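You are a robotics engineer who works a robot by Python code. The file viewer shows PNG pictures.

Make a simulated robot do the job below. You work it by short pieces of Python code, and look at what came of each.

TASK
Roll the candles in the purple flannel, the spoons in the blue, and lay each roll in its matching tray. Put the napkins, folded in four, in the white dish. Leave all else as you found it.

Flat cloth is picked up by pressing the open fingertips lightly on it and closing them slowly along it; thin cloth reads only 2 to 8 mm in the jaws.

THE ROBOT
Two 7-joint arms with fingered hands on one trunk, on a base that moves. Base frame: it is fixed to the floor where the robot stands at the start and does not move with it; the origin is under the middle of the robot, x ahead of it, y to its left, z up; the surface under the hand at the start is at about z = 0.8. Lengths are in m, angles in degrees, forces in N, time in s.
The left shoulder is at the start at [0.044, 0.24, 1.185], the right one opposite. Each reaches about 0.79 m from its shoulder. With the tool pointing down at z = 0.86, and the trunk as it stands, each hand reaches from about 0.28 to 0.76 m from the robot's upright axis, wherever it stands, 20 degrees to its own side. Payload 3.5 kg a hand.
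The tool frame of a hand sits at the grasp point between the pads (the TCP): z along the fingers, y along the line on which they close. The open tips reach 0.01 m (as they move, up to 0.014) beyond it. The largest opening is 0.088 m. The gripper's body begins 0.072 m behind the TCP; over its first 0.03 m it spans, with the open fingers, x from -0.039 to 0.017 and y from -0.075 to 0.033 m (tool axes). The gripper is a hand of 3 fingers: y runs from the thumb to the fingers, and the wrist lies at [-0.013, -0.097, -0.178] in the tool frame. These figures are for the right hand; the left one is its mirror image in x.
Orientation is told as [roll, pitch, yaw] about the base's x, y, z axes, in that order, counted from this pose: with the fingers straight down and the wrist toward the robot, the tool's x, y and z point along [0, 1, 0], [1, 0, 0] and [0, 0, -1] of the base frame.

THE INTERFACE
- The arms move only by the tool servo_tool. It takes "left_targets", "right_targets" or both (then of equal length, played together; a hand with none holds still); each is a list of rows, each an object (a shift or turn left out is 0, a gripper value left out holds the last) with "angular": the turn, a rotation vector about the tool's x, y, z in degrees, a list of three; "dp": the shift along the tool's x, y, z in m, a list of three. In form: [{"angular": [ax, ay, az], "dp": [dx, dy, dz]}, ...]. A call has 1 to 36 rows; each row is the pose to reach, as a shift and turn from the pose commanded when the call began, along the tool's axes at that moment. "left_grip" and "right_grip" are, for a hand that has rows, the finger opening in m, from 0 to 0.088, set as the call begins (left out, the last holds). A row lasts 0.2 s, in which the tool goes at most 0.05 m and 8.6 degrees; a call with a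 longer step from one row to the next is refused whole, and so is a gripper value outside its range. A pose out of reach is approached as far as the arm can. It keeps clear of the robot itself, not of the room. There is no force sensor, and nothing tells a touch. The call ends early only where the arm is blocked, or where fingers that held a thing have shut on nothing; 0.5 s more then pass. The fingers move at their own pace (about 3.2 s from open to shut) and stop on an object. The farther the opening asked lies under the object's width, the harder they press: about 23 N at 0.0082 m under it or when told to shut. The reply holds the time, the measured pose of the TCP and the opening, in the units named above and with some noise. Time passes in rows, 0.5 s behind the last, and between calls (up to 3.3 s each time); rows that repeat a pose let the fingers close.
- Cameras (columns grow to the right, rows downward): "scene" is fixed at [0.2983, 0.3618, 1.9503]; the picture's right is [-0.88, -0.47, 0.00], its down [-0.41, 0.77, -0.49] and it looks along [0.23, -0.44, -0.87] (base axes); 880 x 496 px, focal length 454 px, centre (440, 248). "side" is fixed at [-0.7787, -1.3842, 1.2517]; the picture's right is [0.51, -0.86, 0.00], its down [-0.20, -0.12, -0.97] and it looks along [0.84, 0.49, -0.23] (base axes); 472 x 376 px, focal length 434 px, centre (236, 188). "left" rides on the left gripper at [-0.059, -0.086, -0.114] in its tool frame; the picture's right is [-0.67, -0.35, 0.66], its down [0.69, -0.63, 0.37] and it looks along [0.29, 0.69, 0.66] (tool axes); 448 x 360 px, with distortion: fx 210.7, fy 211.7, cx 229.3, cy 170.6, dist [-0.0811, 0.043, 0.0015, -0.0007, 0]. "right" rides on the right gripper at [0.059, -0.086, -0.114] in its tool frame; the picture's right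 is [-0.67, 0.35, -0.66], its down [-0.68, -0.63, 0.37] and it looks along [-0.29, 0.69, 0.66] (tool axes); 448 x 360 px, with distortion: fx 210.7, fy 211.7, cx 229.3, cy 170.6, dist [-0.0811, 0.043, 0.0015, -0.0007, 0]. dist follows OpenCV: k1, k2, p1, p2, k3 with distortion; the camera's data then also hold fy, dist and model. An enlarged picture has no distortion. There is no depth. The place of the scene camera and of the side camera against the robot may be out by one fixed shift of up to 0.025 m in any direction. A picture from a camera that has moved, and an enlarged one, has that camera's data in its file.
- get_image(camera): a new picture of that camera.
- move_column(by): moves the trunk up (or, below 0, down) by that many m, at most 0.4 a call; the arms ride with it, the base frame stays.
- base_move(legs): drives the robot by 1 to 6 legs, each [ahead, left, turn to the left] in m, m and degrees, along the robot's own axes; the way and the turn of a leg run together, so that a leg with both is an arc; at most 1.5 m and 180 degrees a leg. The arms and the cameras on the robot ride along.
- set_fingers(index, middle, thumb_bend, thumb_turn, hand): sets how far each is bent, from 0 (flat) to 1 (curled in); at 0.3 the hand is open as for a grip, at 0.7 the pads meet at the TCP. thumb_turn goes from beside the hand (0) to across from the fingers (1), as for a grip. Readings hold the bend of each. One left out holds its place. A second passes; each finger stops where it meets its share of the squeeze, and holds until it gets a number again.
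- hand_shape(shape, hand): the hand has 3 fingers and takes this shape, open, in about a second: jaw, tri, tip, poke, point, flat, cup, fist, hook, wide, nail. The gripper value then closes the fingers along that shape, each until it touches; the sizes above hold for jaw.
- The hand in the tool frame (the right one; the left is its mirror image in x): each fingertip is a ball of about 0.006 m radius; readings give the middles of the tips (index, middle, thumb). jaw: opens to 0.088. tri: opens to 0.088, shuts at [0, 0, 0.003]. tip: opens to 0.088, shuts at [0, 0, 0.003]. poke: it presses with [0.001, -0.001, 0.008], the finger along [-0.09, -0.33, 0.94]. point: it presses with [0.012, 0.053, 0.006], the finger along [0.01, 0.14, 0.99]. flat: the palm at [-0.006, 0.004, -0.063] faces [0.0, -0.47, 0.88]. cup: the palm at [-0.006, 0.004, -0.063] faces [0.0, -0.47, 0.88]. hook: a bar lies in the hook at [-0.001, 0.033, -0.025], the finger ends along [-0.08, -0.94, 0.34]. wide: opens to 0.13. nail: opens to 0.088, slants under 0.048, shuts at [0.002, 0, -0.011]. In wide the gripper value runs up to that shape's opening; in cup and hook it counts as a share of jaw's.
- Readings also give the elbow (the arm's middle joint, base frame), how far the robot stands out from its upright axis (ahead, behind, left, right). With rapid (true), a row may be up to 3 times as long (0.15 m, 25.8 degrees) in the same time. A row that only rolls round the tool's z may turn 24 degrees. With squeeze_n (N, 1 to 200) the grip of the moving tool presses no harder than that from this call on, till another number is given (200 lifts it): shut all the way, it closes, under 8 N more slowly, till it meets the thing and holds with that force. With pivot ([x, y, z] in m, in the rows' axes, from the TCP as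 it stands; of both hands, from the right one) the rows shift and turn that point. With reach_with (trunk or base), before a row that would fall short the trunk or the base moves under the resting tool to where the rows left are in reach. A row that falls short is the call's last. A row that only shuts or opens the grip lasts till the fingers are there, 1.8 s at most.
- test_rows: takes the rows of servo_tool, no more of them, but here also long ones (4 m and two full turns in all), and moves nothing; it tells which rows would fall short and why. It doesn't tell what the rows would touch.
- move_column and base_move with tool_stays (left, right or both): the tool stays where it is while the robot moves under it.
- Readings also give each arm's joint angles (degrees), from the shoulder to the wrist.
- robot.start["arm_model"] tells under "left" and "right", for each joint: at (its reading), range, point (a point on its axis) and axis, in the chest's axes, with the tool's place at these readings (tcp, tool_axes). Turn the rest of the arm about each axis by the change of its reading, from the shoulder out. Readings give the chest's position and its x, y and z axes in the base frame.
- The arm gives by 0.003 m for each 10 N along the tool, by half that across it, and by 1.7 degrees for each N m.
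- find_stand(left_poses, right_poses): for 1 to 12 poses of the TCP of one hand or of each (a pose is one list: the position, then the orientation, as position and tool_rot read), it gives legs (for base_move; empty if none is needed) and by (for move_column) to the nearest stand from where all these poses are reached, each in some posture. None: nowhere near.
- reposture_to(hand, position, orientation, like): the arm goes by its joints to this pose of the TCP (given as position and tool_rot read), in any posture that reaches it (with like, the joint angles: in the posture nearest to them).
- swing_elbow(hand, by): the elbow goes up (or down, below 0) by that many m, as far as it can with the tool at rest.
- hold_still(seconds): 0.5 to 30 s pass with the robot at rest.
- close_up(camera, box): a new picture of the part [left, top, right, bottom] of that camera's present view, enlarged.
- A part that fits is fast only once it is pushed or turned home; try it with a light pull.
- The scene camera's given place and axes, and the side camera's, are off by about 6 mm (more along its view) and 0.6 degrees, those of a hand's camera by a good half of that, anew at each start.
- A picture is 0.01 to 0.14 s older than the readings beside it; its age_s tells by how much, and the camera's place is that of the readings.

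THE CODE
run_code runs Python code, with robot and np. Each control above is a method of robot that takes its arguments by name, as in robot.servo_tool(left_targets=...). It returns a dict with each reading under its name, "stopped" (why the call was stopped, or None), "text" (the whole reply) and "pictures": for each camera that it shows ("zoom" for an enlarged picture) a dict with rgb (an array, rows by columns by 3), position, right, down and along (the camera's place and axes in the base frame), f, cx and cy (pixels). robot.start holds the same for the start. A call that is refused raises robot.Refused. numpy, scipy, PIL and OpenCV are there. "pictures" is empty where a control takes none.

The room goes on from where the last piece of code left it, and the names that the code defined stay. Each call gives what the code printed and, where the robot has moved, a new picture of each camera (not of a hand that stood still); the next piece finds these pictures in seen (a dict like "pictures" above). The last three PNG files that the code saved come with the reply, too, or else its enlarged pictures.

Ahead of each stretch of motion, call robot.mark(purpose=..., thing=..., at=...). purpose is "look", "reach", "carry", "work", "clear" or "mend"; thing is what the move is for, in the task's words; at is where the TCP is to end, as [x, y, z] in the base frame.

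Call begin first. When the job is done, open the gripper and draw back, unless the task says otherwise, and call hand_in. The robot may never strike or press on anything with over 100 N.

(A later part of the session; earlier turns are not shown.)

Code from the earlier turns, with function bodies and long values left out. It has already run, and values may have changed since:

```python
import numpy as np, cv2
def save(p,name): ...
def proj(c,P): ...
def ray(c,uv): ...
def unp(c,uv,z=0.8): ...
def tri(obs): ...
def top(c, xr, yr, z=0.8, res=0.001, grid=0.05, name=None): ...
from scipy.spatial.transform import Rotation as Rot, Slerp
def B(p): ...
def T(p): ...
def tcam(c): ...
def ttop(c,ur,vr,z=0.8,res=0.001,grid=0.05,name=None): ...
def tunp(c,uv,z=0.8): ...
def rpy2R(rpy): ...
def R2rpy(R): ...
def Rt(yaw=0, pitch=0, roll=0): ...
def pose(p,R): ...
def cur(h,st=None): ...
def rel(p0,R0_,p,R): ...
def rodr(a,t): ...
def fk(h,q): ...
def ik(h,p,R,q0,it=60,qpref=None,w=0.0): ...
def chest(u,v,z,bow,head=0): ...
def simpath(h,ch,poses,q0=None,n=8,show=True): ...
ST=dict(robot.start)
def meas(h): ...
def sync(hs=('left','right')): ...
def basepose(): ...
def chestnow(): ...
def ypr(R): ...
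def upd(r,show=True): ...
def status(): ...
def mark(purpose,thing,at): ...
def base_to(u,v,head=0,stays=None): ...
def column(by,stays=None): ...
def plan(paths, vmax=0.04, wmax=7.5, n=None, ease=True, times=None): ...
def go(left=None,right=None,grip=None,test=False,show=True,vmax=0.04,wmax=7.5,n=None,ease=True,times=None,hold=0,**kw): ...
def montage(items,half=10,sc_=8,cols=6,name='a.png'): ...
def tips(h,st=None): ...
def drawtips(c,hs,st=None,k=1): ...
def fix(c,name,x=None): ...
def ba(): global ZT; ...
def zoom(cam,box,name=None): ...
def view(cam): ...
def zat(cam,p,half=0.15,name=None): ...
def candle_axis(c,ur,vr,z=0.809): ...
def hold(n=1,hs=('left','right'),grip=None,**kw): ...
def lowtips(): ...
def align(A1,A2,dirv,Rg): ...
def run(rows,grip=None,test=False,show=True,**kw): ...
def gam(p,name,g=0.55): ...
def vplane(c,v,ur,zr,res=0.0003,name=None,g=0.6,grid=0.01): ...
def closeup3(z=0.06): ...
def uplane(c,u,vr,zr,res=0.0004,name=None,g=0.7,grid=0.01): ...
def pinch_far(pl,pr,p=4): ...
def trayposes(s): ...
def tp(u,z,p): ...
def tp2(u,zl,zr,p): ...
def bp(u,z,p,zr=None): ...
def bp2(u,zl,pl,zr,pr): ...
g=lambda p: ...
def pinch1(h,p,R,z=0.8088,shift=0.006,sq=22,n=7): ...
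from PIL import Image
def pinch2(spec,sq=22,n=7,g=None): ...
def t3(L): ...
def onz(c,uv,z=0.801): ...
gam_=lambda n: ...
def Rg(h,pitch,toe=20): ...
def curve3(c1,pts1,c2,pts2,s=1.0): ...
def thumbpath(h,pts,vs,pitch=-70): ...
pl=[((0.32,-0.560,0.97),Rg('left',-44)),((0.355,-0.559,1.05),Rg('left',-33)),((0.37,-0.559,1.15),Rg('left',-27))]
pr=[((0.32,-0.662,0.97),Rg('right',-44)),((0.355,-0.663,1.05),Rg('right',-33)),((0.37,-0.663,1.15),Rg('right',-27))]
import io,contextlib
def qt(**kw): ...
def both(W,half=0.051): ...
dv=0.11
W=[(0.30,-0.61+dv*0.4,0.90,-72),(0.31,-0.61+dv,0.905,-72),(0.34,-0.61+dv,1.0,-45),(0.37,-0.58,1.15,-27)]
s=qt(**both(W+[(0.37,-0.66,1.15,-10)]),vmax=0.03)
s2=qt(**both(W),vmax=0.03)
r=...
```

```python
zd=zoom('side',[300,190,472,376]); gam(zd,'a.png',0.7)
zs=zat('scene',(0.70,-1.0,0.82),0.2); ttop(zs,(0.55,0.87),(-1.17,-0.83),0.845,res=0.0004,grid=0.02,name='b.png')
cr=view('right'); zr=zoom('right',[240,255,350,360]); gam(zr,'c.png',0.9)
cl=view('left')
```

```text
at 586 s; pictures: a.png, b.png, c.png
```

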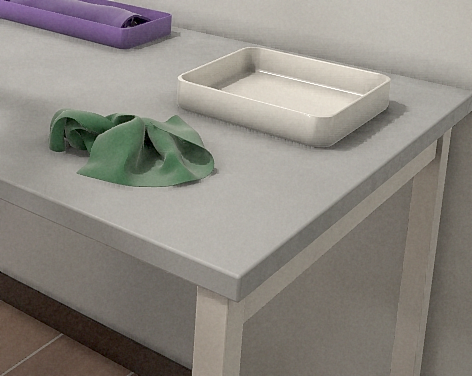

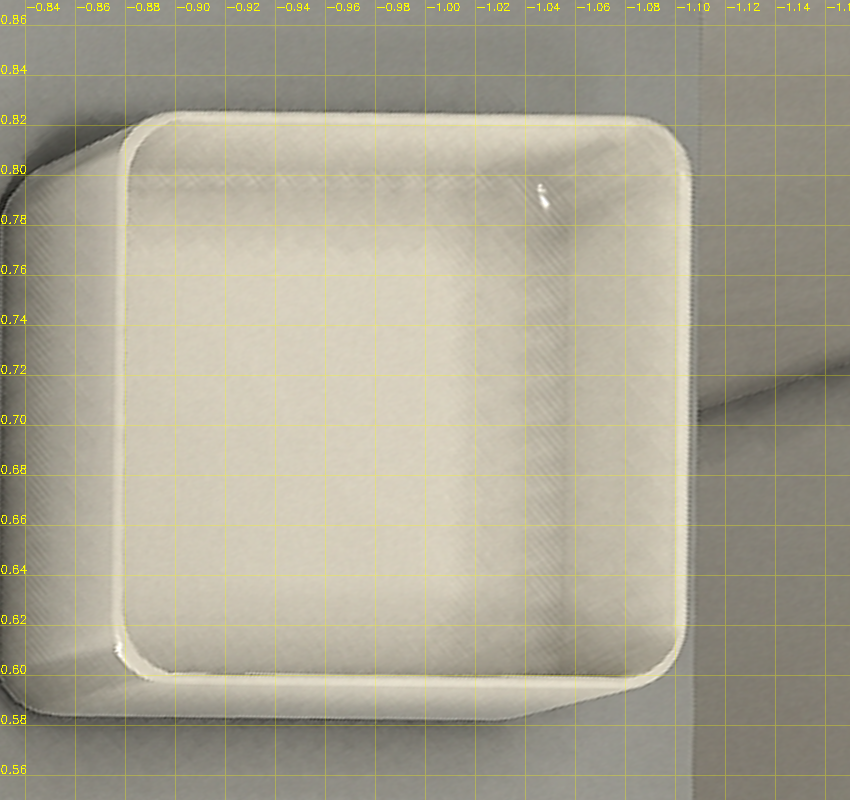

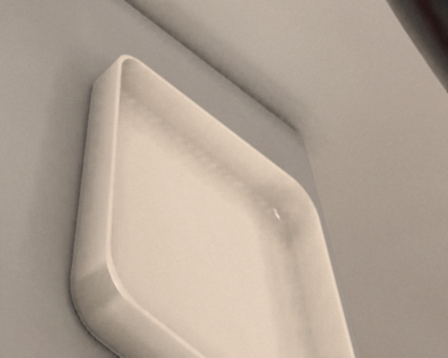

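```python
mark('carry','red napkin',(0.66,-1.0,1.15))
base_to(0.012,-0.91,-6)
zb=zoom('side',[230,60,450,270]); gam(zb,'c.png',0.7)
zs=zat('scene',(0.66,-0.98,0.98),0.22); gam(zs,'b.png',0.7)
```

```text
t 589.7 base [ 4.00e-03 -9.36e-01 -5.75e+00] chest [ 0.019 -0.935  1.155] bow 7.8 out [0.69, 0.26, 0.31, 0.33]
  left [ 0.6699 -0.92    1.1495] ypr [-13.3 -27.8 -15.2] dev [0. 0. 0.] gap 0.0 bend [0.68, 0.7, 0.7, 1.0] q [67, 14, -2, 92, 49, -96, 51] elb [ 0.37 -0.72  1.03]
  right [ 0.6602 -1.021   1.1483] ypr [  1.9 -28.   15.4] dev [0. 0. 0.] gap 0.0 bend [0.7, 0.71, 0.7, 1.0] q [73, 20, -18, 88, 49, -89, 64] elb [ 0.33 -1.23  1.06]
at 590 s; pictures: scene, right, left, side, c.png, b.png
```

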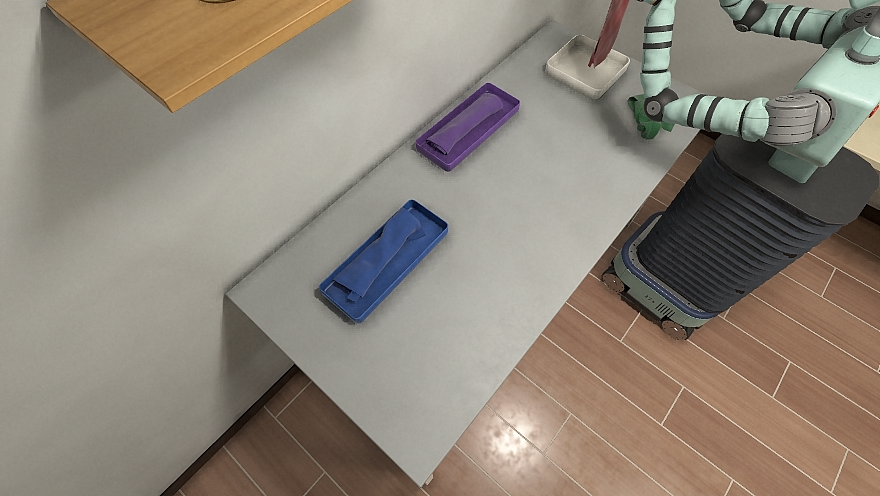

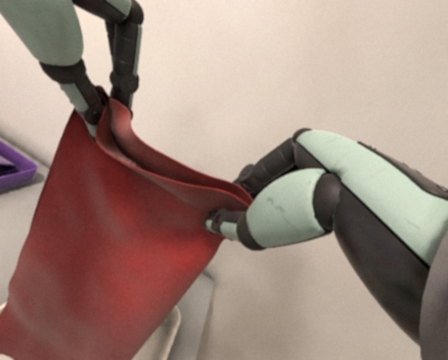

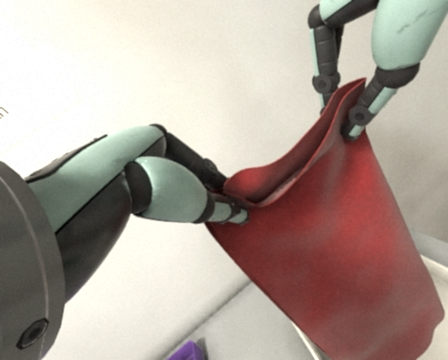

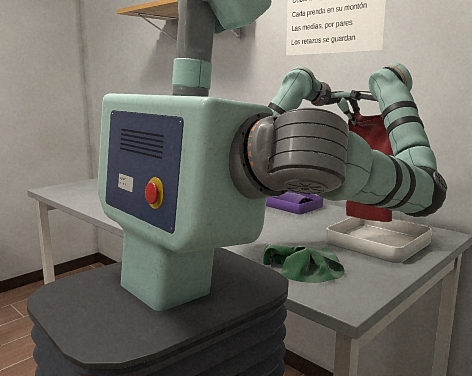

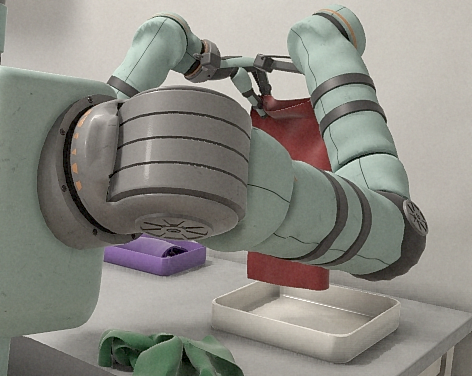

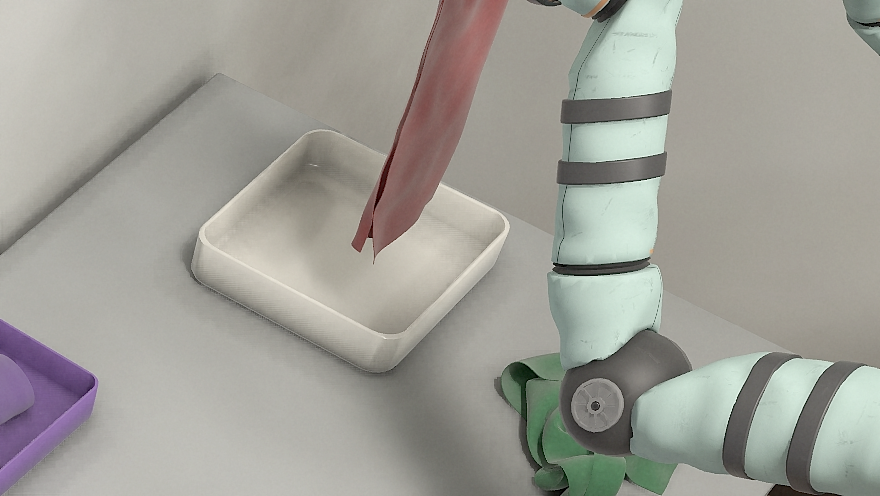

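```python
print(ST.get('stopped'), ST['text'][:300])
zb=zoom('side',[335,190,405,240]); gam(zb,'c.png',0.7)
zs=zat('scene',(0.67,-0.95,0.89),0.07); gam(zs,'b.png',0.7)
```

```text
None t: 0.0
left_position: [0.4556, 0.4497, 1.0303]
left_tool_rot: [0.1, 0.1, 0.0]
left_finger_gap: 0.0876
left_shape: jaw
left_bend: [0.3, 0.3, 0.3, 0.97]
left_fingertips: [[-0.0053, 0.0489, 0.0019], [0.0091, 0.0505, 0.0029], [-0.0003, -0.0494, 0.0007]]
left_joint angles: [13.8, 67.9, 14.7, 109.9, 94.1,
at 590 s; pictures: c.png, b.png
```

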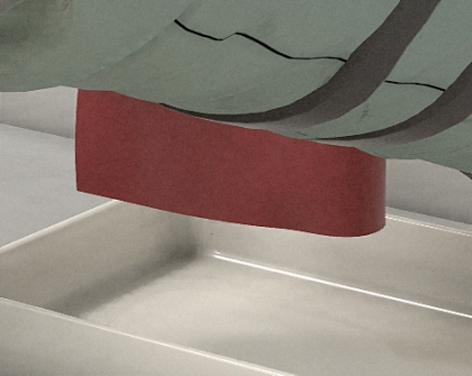

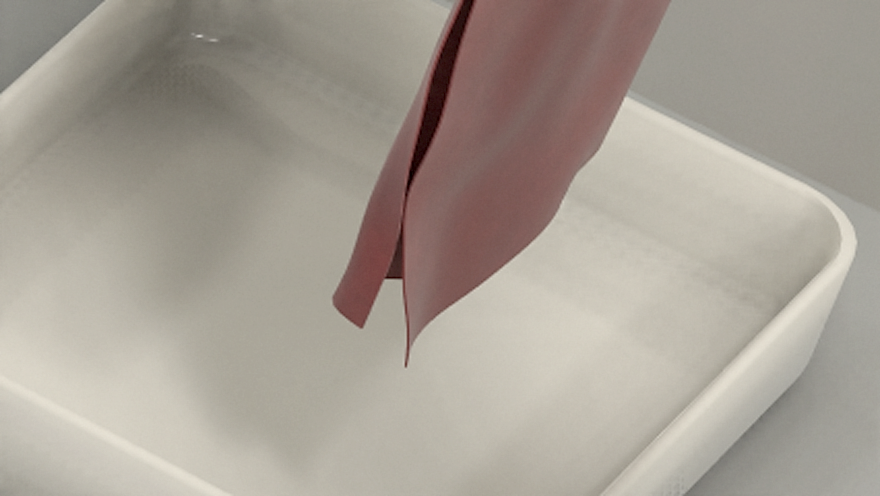

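```python
r_=tri([(zb,(77,190)),(zs,(407,367))]); print(T(r_[0]).round(4),r_[1])
def onu(c,uv,u):
    d=T(c['position']+ray(c,uv))-T(c['position']); o=T(c['position']); return (o+d*(u-o[0])/d[0]).round(4)
print(onu(zb,(385,226),0.668),onu(zb,(340,237),0.655))
vc=-0.997
W=[(0.622,vc,1.135,-24),(0.618,vc,1.098,-24),(0.642,vc,1.066,-25),(0.685,vc,1.034,-28),(0.742,vc,0.982,-32),(0.782,vc,0.938,-36)]
b=both(W,0.0525)
simpath('left',chestnow(),b['left'],ST['left_joint angles']); simpath('right',chestnow(),b['right'],ST['right_joint angles'])
W2=[(0.745,vc,0.92,-31),(0.70,vc,0.89,-24),(0.672,vc,0.858,-19),(0.660,vc,0.836,-16)]
print(qt(**both(W+W2,0.0525),vmax=0.022))
```

```text
[ 0.6564 -0.9155  0.8791] [np.float64(0.00014028736875475309), np.float64(0.0001402873687546847)]
[ 0.668  -1.0471  0.8893] [ 0.655  -1.0344  0.885 ]
left [ 0.622 -0.944  1.135] q [  64.    7.   -5.  102.   44. -110.   65.] err 0.000 0.0 worst 0.000 elbow [ 0.36 -0.75  1.01] wrist [ 0.47 -0.86  1.25]
left [ 0.618 -0.944  1.098] q [  59.    8.   -8.  104.   41. -105.   63.] err 0.000 0.0 worst 0.000 elbow [ 0.34 -0.74  0.98] wrist [ 0.47 -0.86  1.21]
left [ 0.642 -0.944  1.066] q [ 56.  10. -10.  99.  36. -93.  59.] err 0.000 0.0 worst 0.000 elbow [ 0.34 -0.73  0.97] wrist [ 0.49 -0.86  1.17]
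left [ 0.685 -0.944  1.034] q [ 56.  13. -13.  89.  30. -76.  54.] err 0.000 0.0 worst 0.000 elbow [ 0.34 -0.72  0.98] wrist [ 0.53 -0.86  1.13]
left [ 0.742 -0.944  0.982] q [ 58.  14. -17.  70.  22. -51.  47.] err 0.000 0.0 worst 0.000 elbow [ 0.35 -0.72  0.99] wrist [ 0.58 -0.86  1.07]
left [ 0.782 -0.944  0.938] q [ 63.  12. -20.  50.  13. -29.  44.] err 0.000 0.0 worst 0.000 elbow [ 0.36 -0.73  1.  ] wrist [ 0.61 -0.86  1.02]
right [ 0.622 -1.05   1.135] q [ 67.  25. -15.  97.  61. -94.  61.] err 0.000 0.0 worst 0.000 elbow [ 0.32 -1.26  1.04] wrist [ 0.47 -1.13  1.25]
right [ 0.618 -1.05   1.098] q [ 61.  24. -16. 100.  57. -90.  60.] err 0.000 0.0 worst 0.000 elbow [ 0.3  -1.26  1.02] wrist [ 0.47 -1.13  1.21]
right [ 0.642 -1.05   1.066] q [ 60.  23. -18.  94.  52. -80.  53.] err 0.000 0.0 worst 0.000 elbow [ 0.3  -1.26  1.01] wrist [ 0.49 -1.13  1.17]
right [ 0.685 -1.05   1.034] q [ 60.  21. -20.  82.  46. -64.  44.] err 0.000 0.0 worst 0.000 elbow [ 0.3  -1.25  1.  ] wrist [ 0.53 -1.13  1.13]
right [ 0.742 -1.05   0.982] q [ 64.  18. -23.  61.  42. -40.  29.] err 0.000 0.0 worst 0.000 elbow [ 0.31 -1.23  1.02] wrist [ 0.58 -1.13  1.07]
right [ 0.782 -1.05   0.938] q [ 73.  14. -34.  33.  62. -14.   2.] err 0.000 0.0 worst 0.000 elbow [ 0.33 -1.19  1.05] wrist [ 0.61 -1.13  1.02]
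every row is in reach
at 590 s; pictures: scene, side
```

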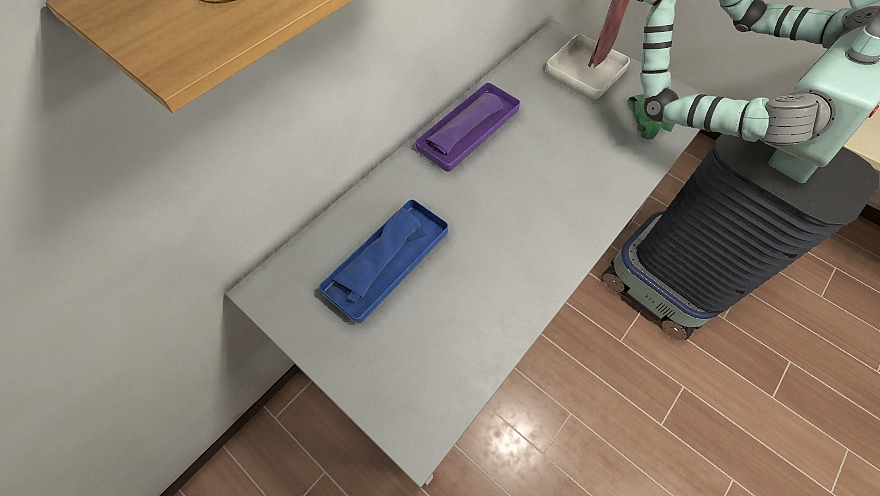

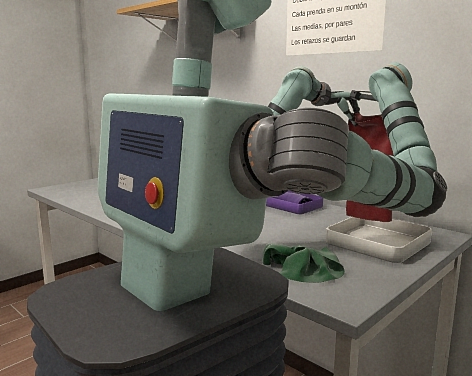

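```python
vc=-0.981
mark('carry','red napkin',(0.785,vc-0.0525,0.94))
r=go(**both([(0.645,-0.978,1.14,-26),(0.634,vc,1.103,-24)],0.0525),vmax=0.014,show=False)
W=[(0.650,vc,1.07,-25),(0.692,vc,1.038,-28),(0.747,vc,0.985,-32),(0.784,vc,0.94,-36)]
s=qt(**both(W,0.0525),vmax=0.02); print(s)
zs=zat('scene',(0.68,-0.98,0.86),0.12); gam(zs,'a.png',0.7)
if 'every' in s:
    r=go(**both(W,0.0525),vmax=0.02)
    zs=zat('scene',(0.70,-0.98,0.85),0.13); gam(zs,'b.png',0.7)
    zb=zoom('side',[320,165,440,265]); gam(zb,'c.png',0.7)
```

```text
every row is in reach
t 595.3 base [ 4.00e-03 -9.36e-01 -5.75e+00] chest [ 0.019 -0.935  1.156] bow 7.8 out [0.81, 0.26, 0.32, 0.3]
  left [ 0.784  -0.9302  0.9399] ypr [ -8.4 -36.8 -13.8] dev [ 0.  -1.7 -0.1] gap 0.0 bend [0.68, 0.7, 0.7, 1.0] q [62, 14, -19, 52, 16, -30, 41] elb [ 0.35 -0.72  1.  ]
  right [ 0.7873 -1.0333  0.9392] ypr [  8.4 -37.1  13.8] dev [ 3.3  0.2 -0.8] gap 0.0 bend [0.7, 0.72, 0.7, 1.0] q [76, 12, -37, 28, 65, -12, 0] elb [ 0.34 -1.18  1.06]
at 595 s; pictures: scene, right, left, side, a.png, b.png, c.png
```

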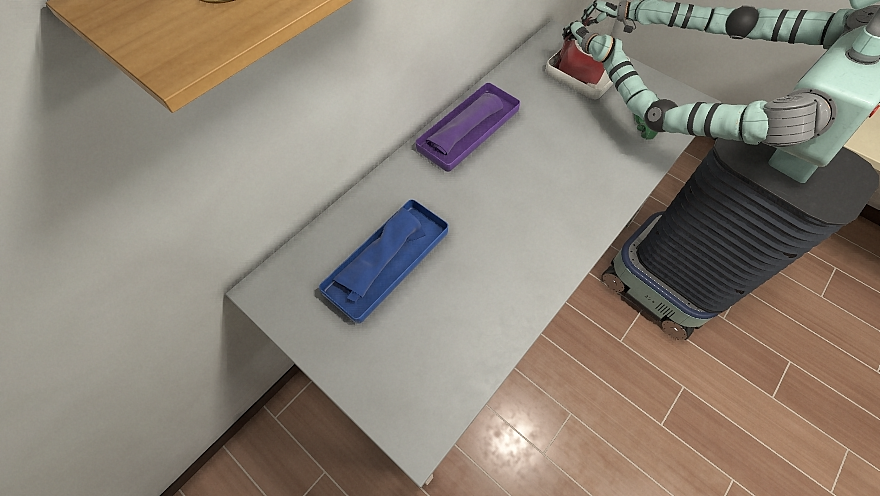

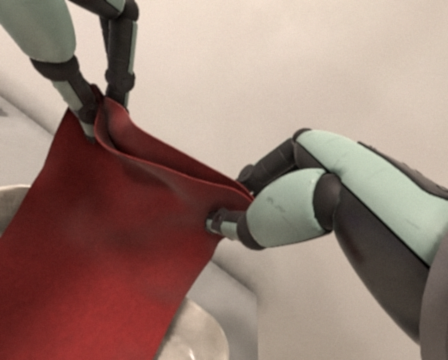

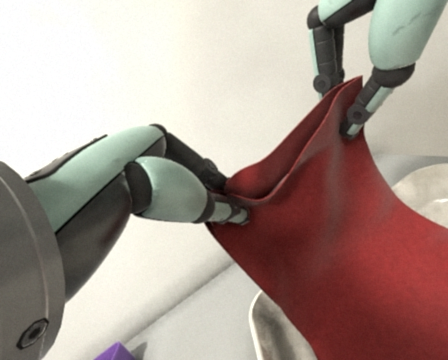

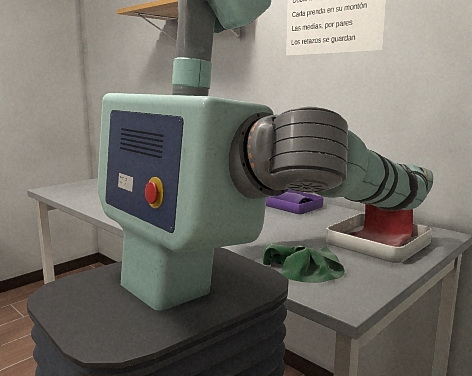

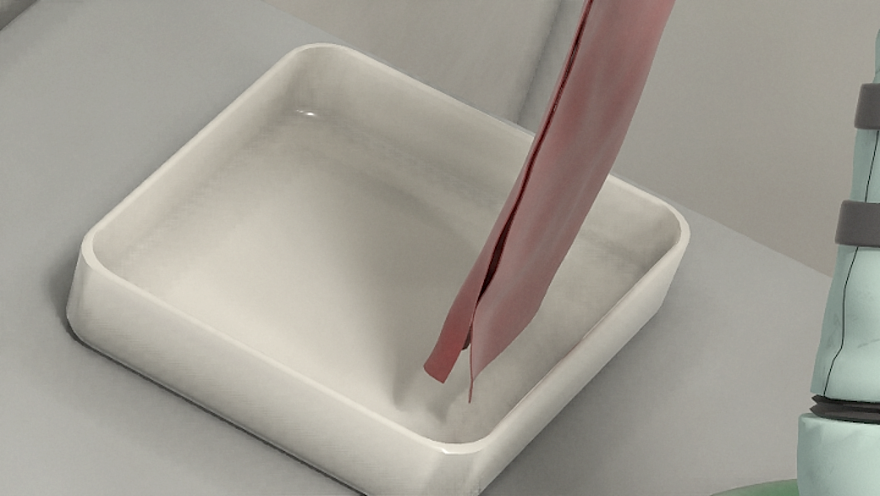

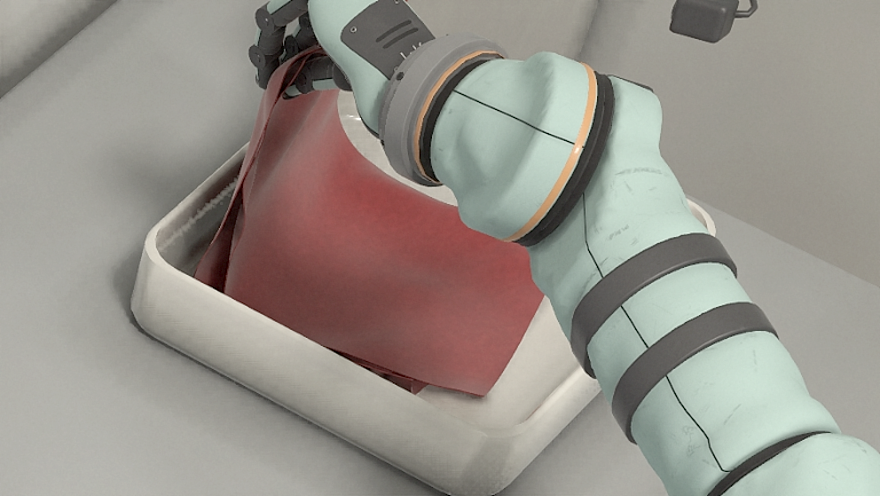

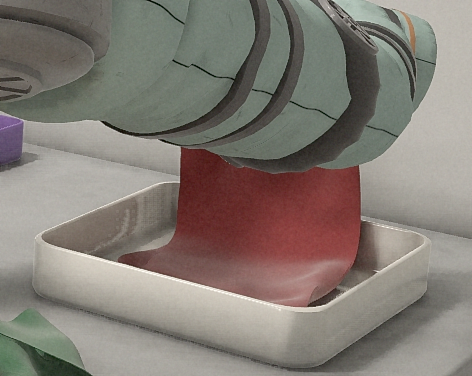

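```python
ttop(zs,(0.58,0.84),(-1.12,-0.86),0.808,res=0.0004,grid=0.02,name='a.png')
zs2=zat('scene',(0.66,-0.93,0.81),0.05); gam(zs2,'b.png',0.6)
zb2=zoom('side',[340,215,420,255]); gam(zb2,'c.png',0.6)
```

```text
at 595 s; pictures: a.png, b.png, c.png
```

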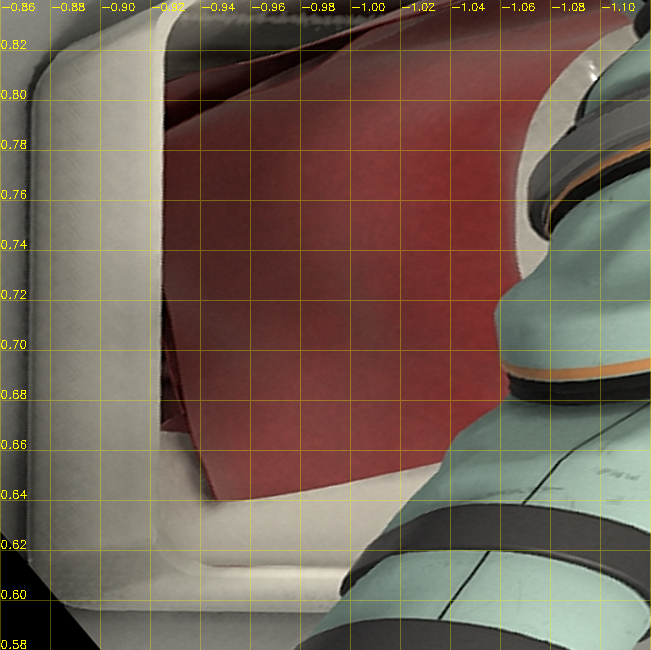

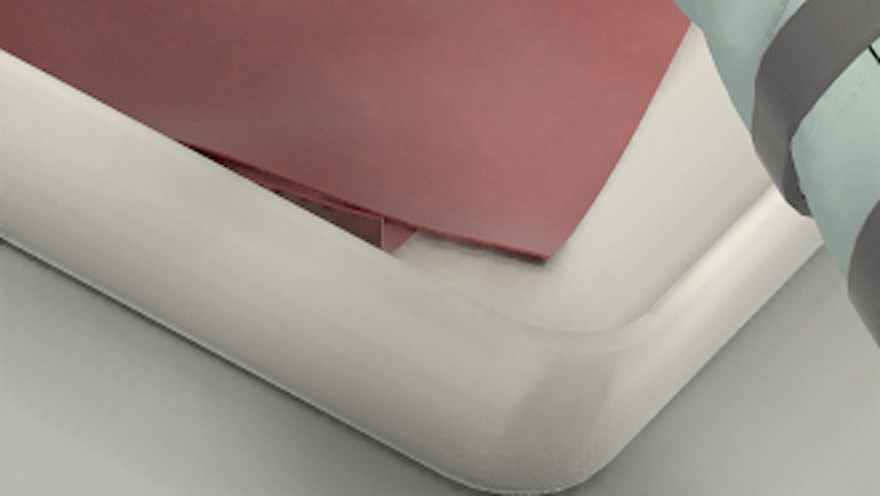

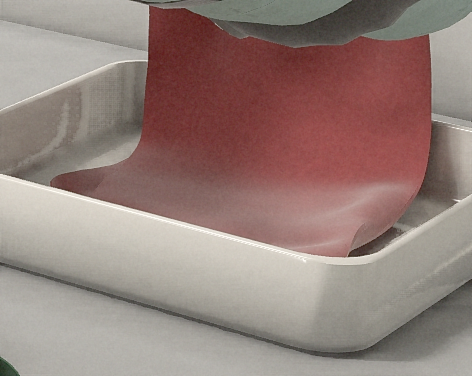

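```python
mark('work','red napkin',(0.678,-1.049,0.836))
W=[(0.752,-0.986,0.923,-31),(0.714,-0.992,0.894,-26),(0.689,-0.996,0.862,-23),(0.677,-0.997,0.836,-22)]
s=qt(**both(W,0.0525),vmax=0.022); print(s)
if 'every' in s:
    r=go(**both(W,0.0525),vmax=0.022)
    zs=zat('scene',(0.70,-0.98,0.83),0.13); gam(zs,'b.png',0.7)
    zb=zoom('side',[320,175,440,265]); gam(zb,'c.png',0.7)
    cl=view('left'); cr=view('right'); Image.fromarray((255*(np.hstack([cl['rgb'],cr['rgb']])/255.)**0.7).astype(np.uint8)).resize((1344,540),Image.LANCZOS).save('a.png')
```

```text
every row is in reach
t 597.7 base [ 4.00e-03 -9.36e-01 -5.75e+00] chest [ 0.018 -0.935  1.155] bow 7.8 out [0.71, 0.26, 0.33, 0.36]
  left [ 0.6768 -0.945   0.8363] ypr [ -7.2 -23.1 -16.1] dev [-0.2 -0.5  0.3] gap 0.0 bend [0.68, 0.7, 0.7, 1.0] q [44, 12, -24, 73, 17, -48, 53] elb [ 0.29 -0.7   0.93]
  right [ 0.6769 -1.0483  0.8355] ypr [  7.2 -23.   16.2] dev [-0.1  1.2 -0.5] gap 0.0 bend [0.7, 0.72, 0.7, 1.0] q [50, 18, -30, 66, 38, -38, 36] elb [ 0.26 -1.24  0.96]
at 598 s; pictures: scene, right, left, side, b.png, c.png, a.png
```

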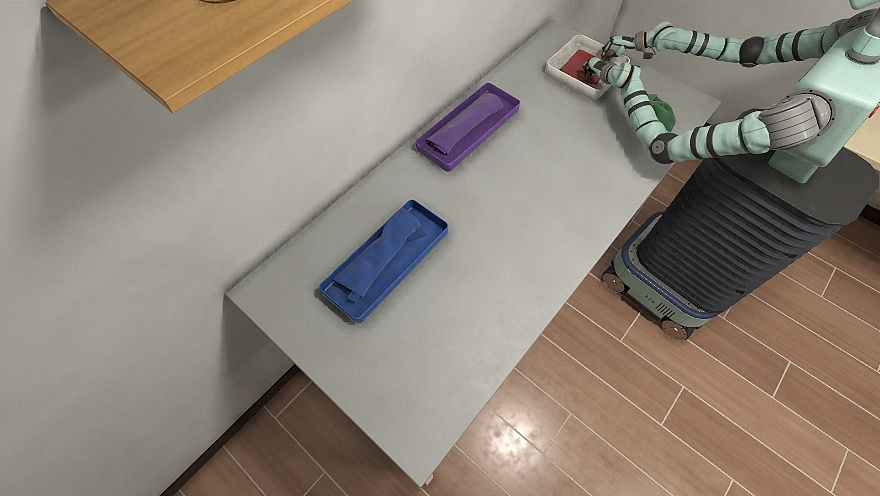

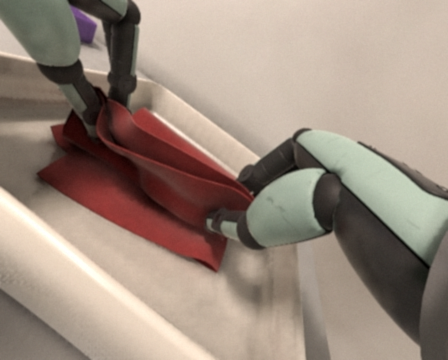

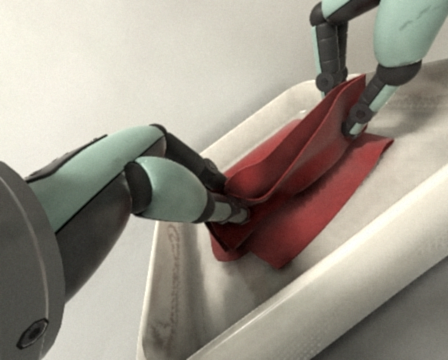

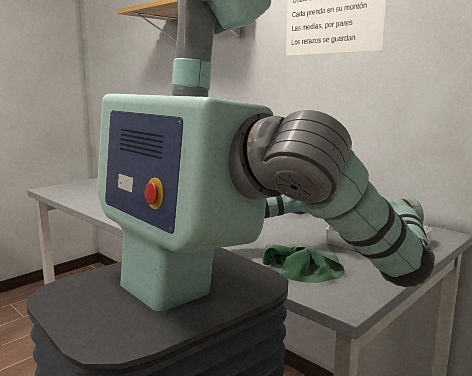

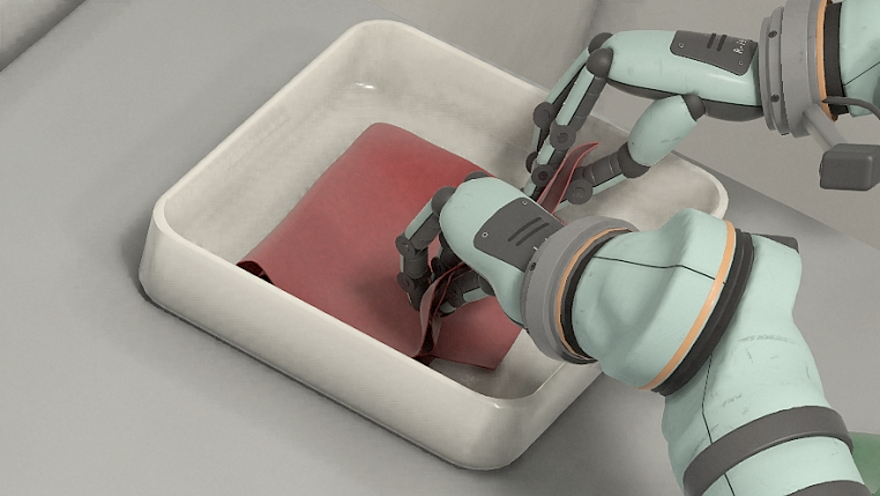

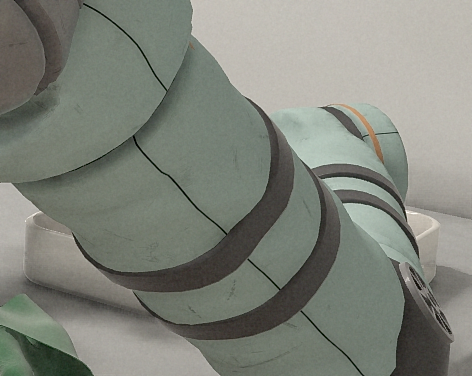

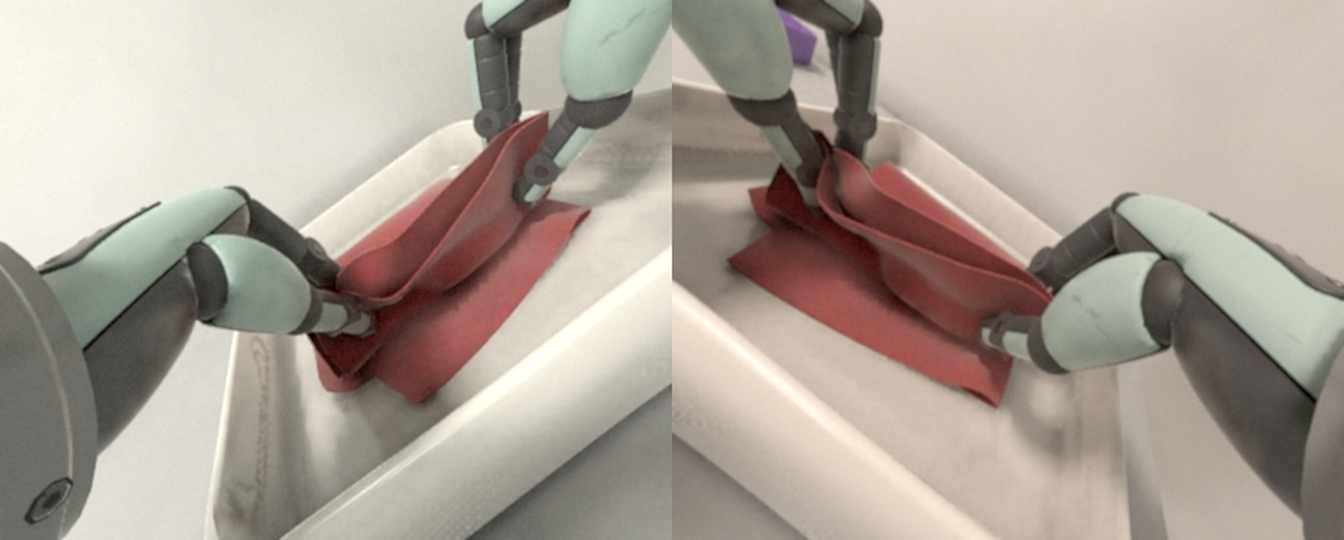

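```python
for nm,a,b in [('inner left corner',(422/1.5,404/1.5),((729-672)/1.5,262/1.5)),('crease corner',(591/1.5,208/1.5),((999-672)/1.5,408/1.5)),('outer left',(326/1.5,388/1.5),((749-672)/1.5,193/1.5)),('held crease corner',(548/1.5,112/1.5),((1053-672)/1.5,297/1.5))]:
    r_=tri([(cl,a),(cr,b)]); print(nm,T(r_[0]).round(4),np.round(r_[1],4))
ttop(zs,(0.58,0.84),(-1.12,-0.86),0.818,res=0.0004,grid=0.02,name='a.png')
ttop(cr,(0.58,0.76),(-1.12,-0.86),0.808,res=0.0004,grid=0.02,name='b.png')
```

```text
inner left corner [ 0.6346 -0.9463  0.8086] [0.0002 0.0002]
crease corner [ 0.6615 -1.0682  0.8081] [0.001 0.001]
outer left [ 0.6666 -0.9128  0.8148] [0.0019 0.0019]
held crease corner [ 0.6544 -1.0538  0.8686] [0.0012 0.0012]
at 598 s; pictures: a.png, b.png
```

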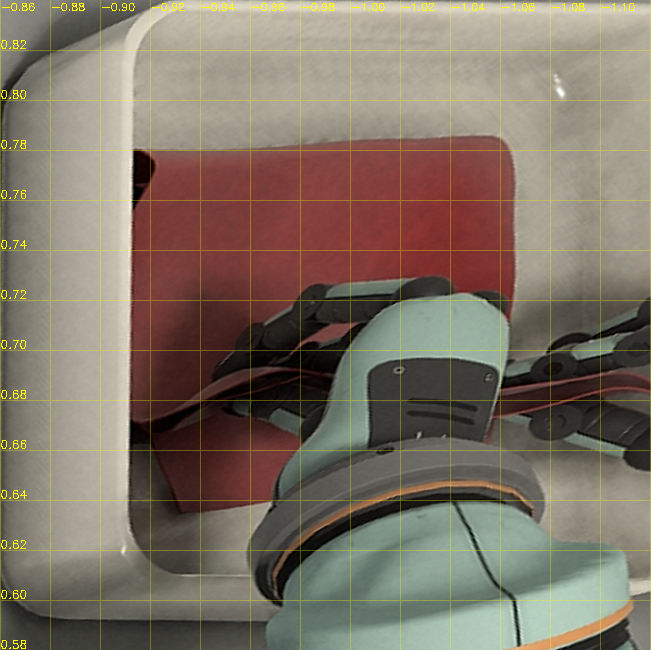

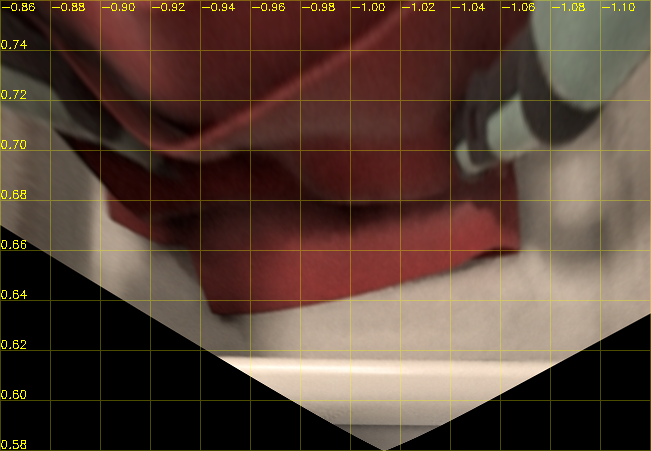

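```python
mark('mend','red napkin',(0.785,-1.04,0.94))
W=[(0.70,-0.997,0.89,-25),(0.70,-0.996,0.97,-26),(0.668,-0.995,1.05,-25),(0.628,-0.994,1.088,-24)]
s=qt(**both(W,0.0525),vmax=0.025); print(s)
if 'every' in s:
    r=go(**both(W,0.0525),vmax=0.025)
    zs=zat('scene',(0.67,-0.98,0.85),0.10); gam(zs,'a.png',0.7)
    zb=zoom('side',[320,185,440,265]); gam(zb,'c.png',0.7)
```

```text
every row is in reach
t 600.8 base [ 4.00e-03 -9.36e-01 -5.75e+00] chest [ 0.018 -0.935  1.155] bow 7.8 out [0.66, 0.26, 0.31, 0.38]
  left [ 0.6276 -0.9421  1.0875] ypr [ -7.3 -25.2 -15.6] dev [-0.4 -0.6 -0.5] gap 0.0 bend [0.68, 0.7, 0.7, 1.0] q [58, 13, -12, 103, 42, -100, 66] elb [ 0.35 -0.72  0.99]
  right [ 0.6278 -1.046   1.0876] ypr [  7.6 -25.1  15.8] dev [-0.2  0.5 -0.4] gap 0.0 bend [0.7, 0.72, 0.7, 1.0] q [62, 27, -21, 98, 57, -84, 60] elb [ 0.3  -1.28  1.03]
at 603 s; pictures: scene, right, left, side, a.png, c.png
```

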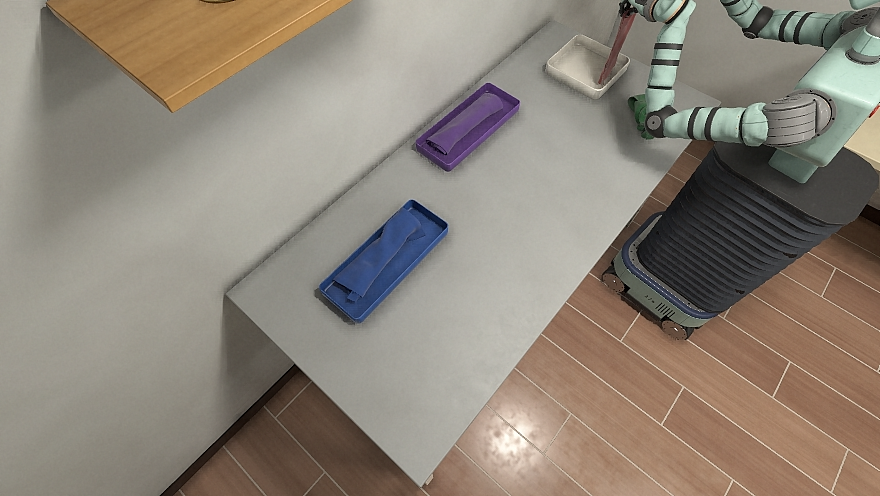

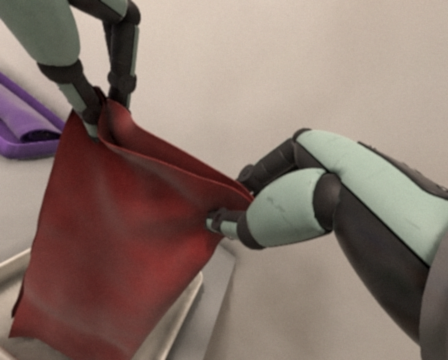

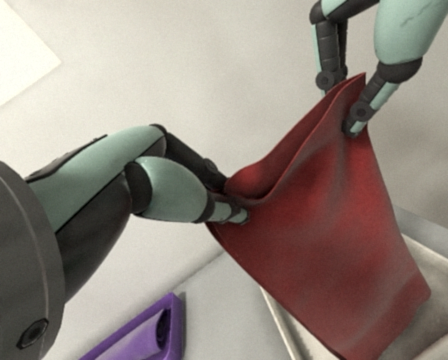

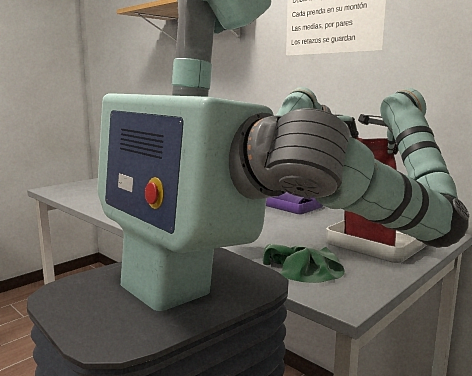

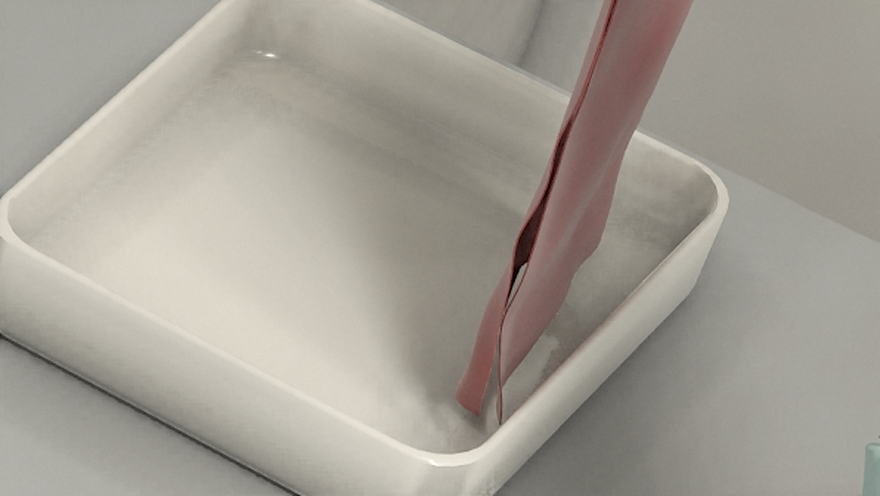

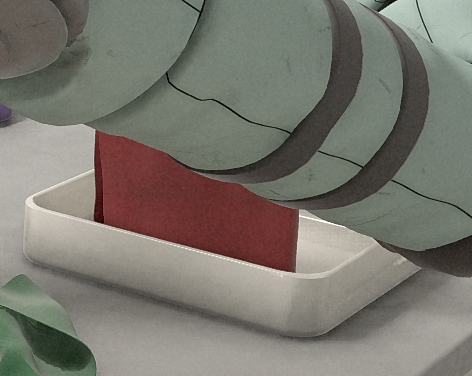

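```python
W=[(0.624,-0.996,1.073,-24),(0.645,-0.993,1.063,-25),(0.68,-0.988,1.052,-27),(0.72,-0.984,1.025,-30),(0.76,-0.982,0.978,-33),(0.784,-0.982,0.94,-36)]
s=qt(**both(W,0.0525),vmax=0.02); print(s)
if 'every' in s:
    r=go(**both(W,0.0525),vmax=0.02)
    zs=zat('scene',(0.70,-0.98,0.85),0.13)
    ttop(zs,(0.58,0.84),(-1.12,-0.86),0.808,res=0.0004,grid=0.02,name='a.png')
    zs2=zat('scene',(0.68,-0.94,0.81),0.07); gam(zs2,'b.png',0.6)
    zb2=zoom('side',[340,205,420,255]); gam(zb2,'c.png',0.6)
```

```text
every row is in reach
t 606.1 base [ 4.00e-03 -9.36e-01 -5.75e+00] chest [ 0.019 -0.935  1.155] bow 7.8 out [0.81, 0.26, 0.32, 0.3]
  left [ 0.7844 -0.93    0.9406] ypr [ -8.5 -36.8 -13.9] dev [ 0.4 -0.5  0.6] gap 0.0 bend [0.68, 0.7, 0.7, 1.0] q [62, 15, -21, 52, 16, -30, 43] elb [ 0.36 -0.72  1.  ]
  right [ 0.7875 -1.0343  0.9394] ypr [  7.9 -36.9  14.2] dev [ 3.5  0.2 -0.6] gap 0.0 bend [0.7, 0.72, 0.7, 1.0] q [76, 13, -39, 28, 65, -11, 2] elb [ 0.34 -1.18  1.06]
at 606 s; pictures: scene, right, left, side, a.png, b.png, c.png
```

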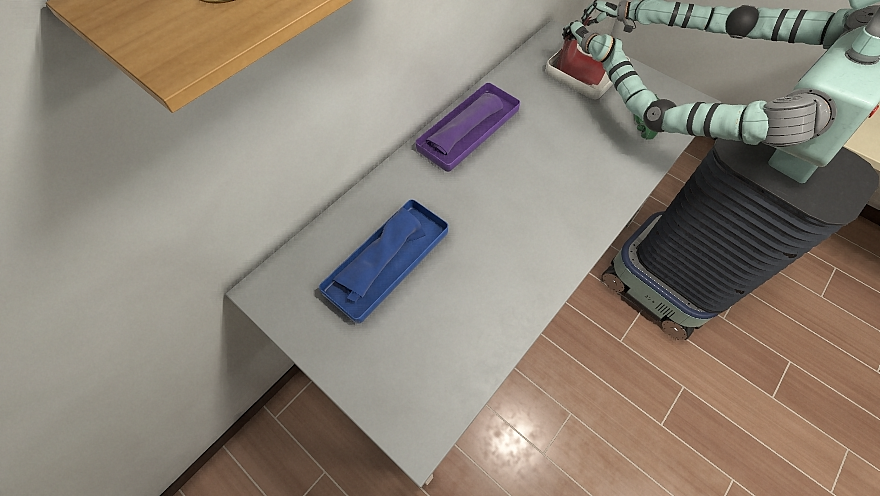

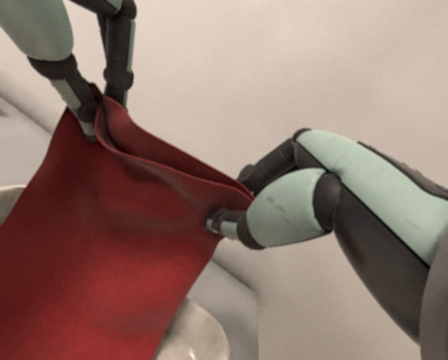

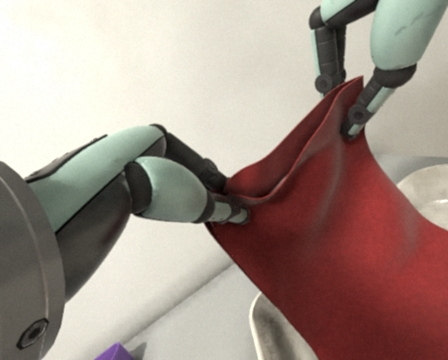

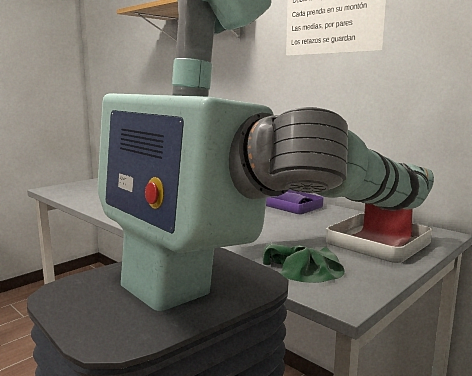

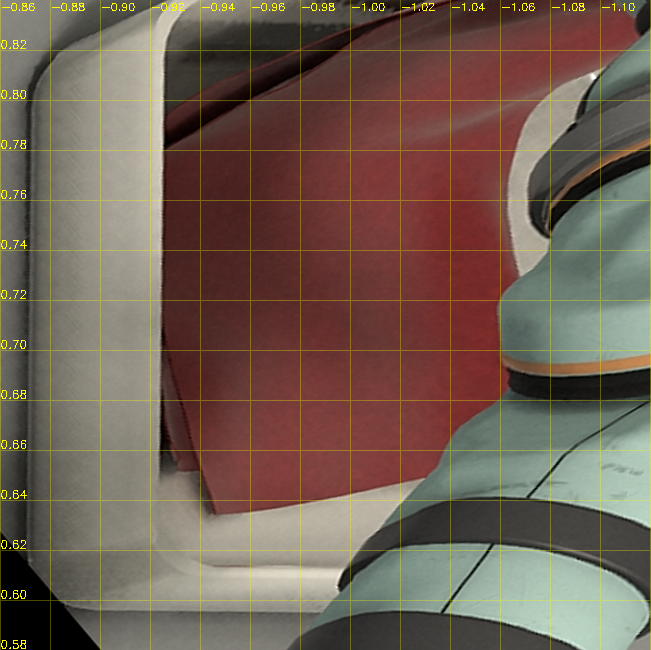

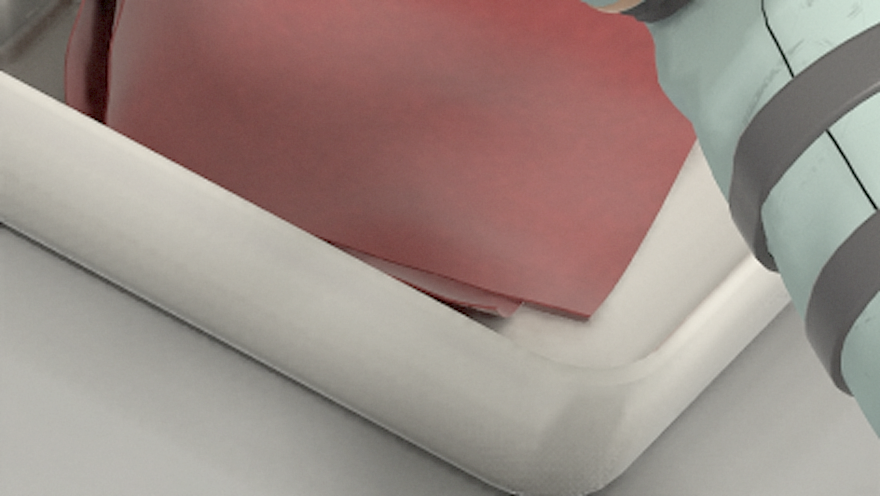

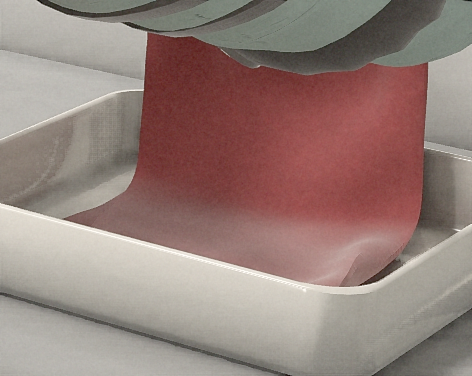

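```python
def both2(W,half=0.0525):
    L=[];Rr=[]
    for u,v,z,p,y in W:
        Z=Rot.from_euler('z',y,degrees=True).as_matrix(); o=Z@np.array([0,half,0])
        L.append((np.array([u,v,z])+o,Z@Rg('left',p))); Rr.append((np.array([u,v,z])-o,Z@Rg('right',p)))
    return dict(left=L,right=Rr)
mark('work','red napkin',(0.70,-1.057,0.835))
W=[(0.756,-0.988,0.923,-32,2),(0.722,-0.997,0.894,-29,5),(0.700,-1.003,0.862,-28,8),(0.689,-1.006,0.835,-28,9)]
s=qt(**both2(W),vmax=0.022); print(s)
if 'every' in s:
    r=go(**both2(W),vmax=0.022)
    zs=zat('scene',(0.70,-0.98,0.83),0.13); gam(zs,'b.png',0.7)
    ttop(zs,(0.58,0.84),(-1.12,-0.86),0.818,res=0.0004,grid=0.02,name='c.png')
    cl=view('left'); cr=view('right'); Image.fromarray((255*(np.hstack([cl['rgb'],cr['rgb']])/255.)**0.7).astype(np.uint8)).resize((1344,540),Image.LANCZOS).save('a.png')
```

```text
every row is in reach
t 608.4 base [ 4.00e-03 -9.36e-01 -5.75e+00] chest [ 0.018 -0.935  1.155] bow 7.8 out [0.73, 0.26, 0.32, 0.37]
  left [ 0.6808 -0.9556  0.8355] ypr [  1.2 -29.1 -15.3] dev [-0.  -1.5  0.5] gap 0.0 bend [0.68, 0.7, 0.7, 1.0] q [45, 11, -31, 72, -4, -50, 78] elb [ 0.29 -0.71  0.93]
  right [ 0.6991 -1.0578  0.8342] ypr [ 16.6 -28.8  15.1] dev [ 1.9  0.  -0.8] gap 0.0 bend [0.7, 0.72, 0.7, 1.0] q [58, 24, -45, 53, 73, -18, 1] elb [ 0.29 -1.26  0.99]
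at 608 s; pictures: scene, right, left, side, b.png, c.png, a.png
```

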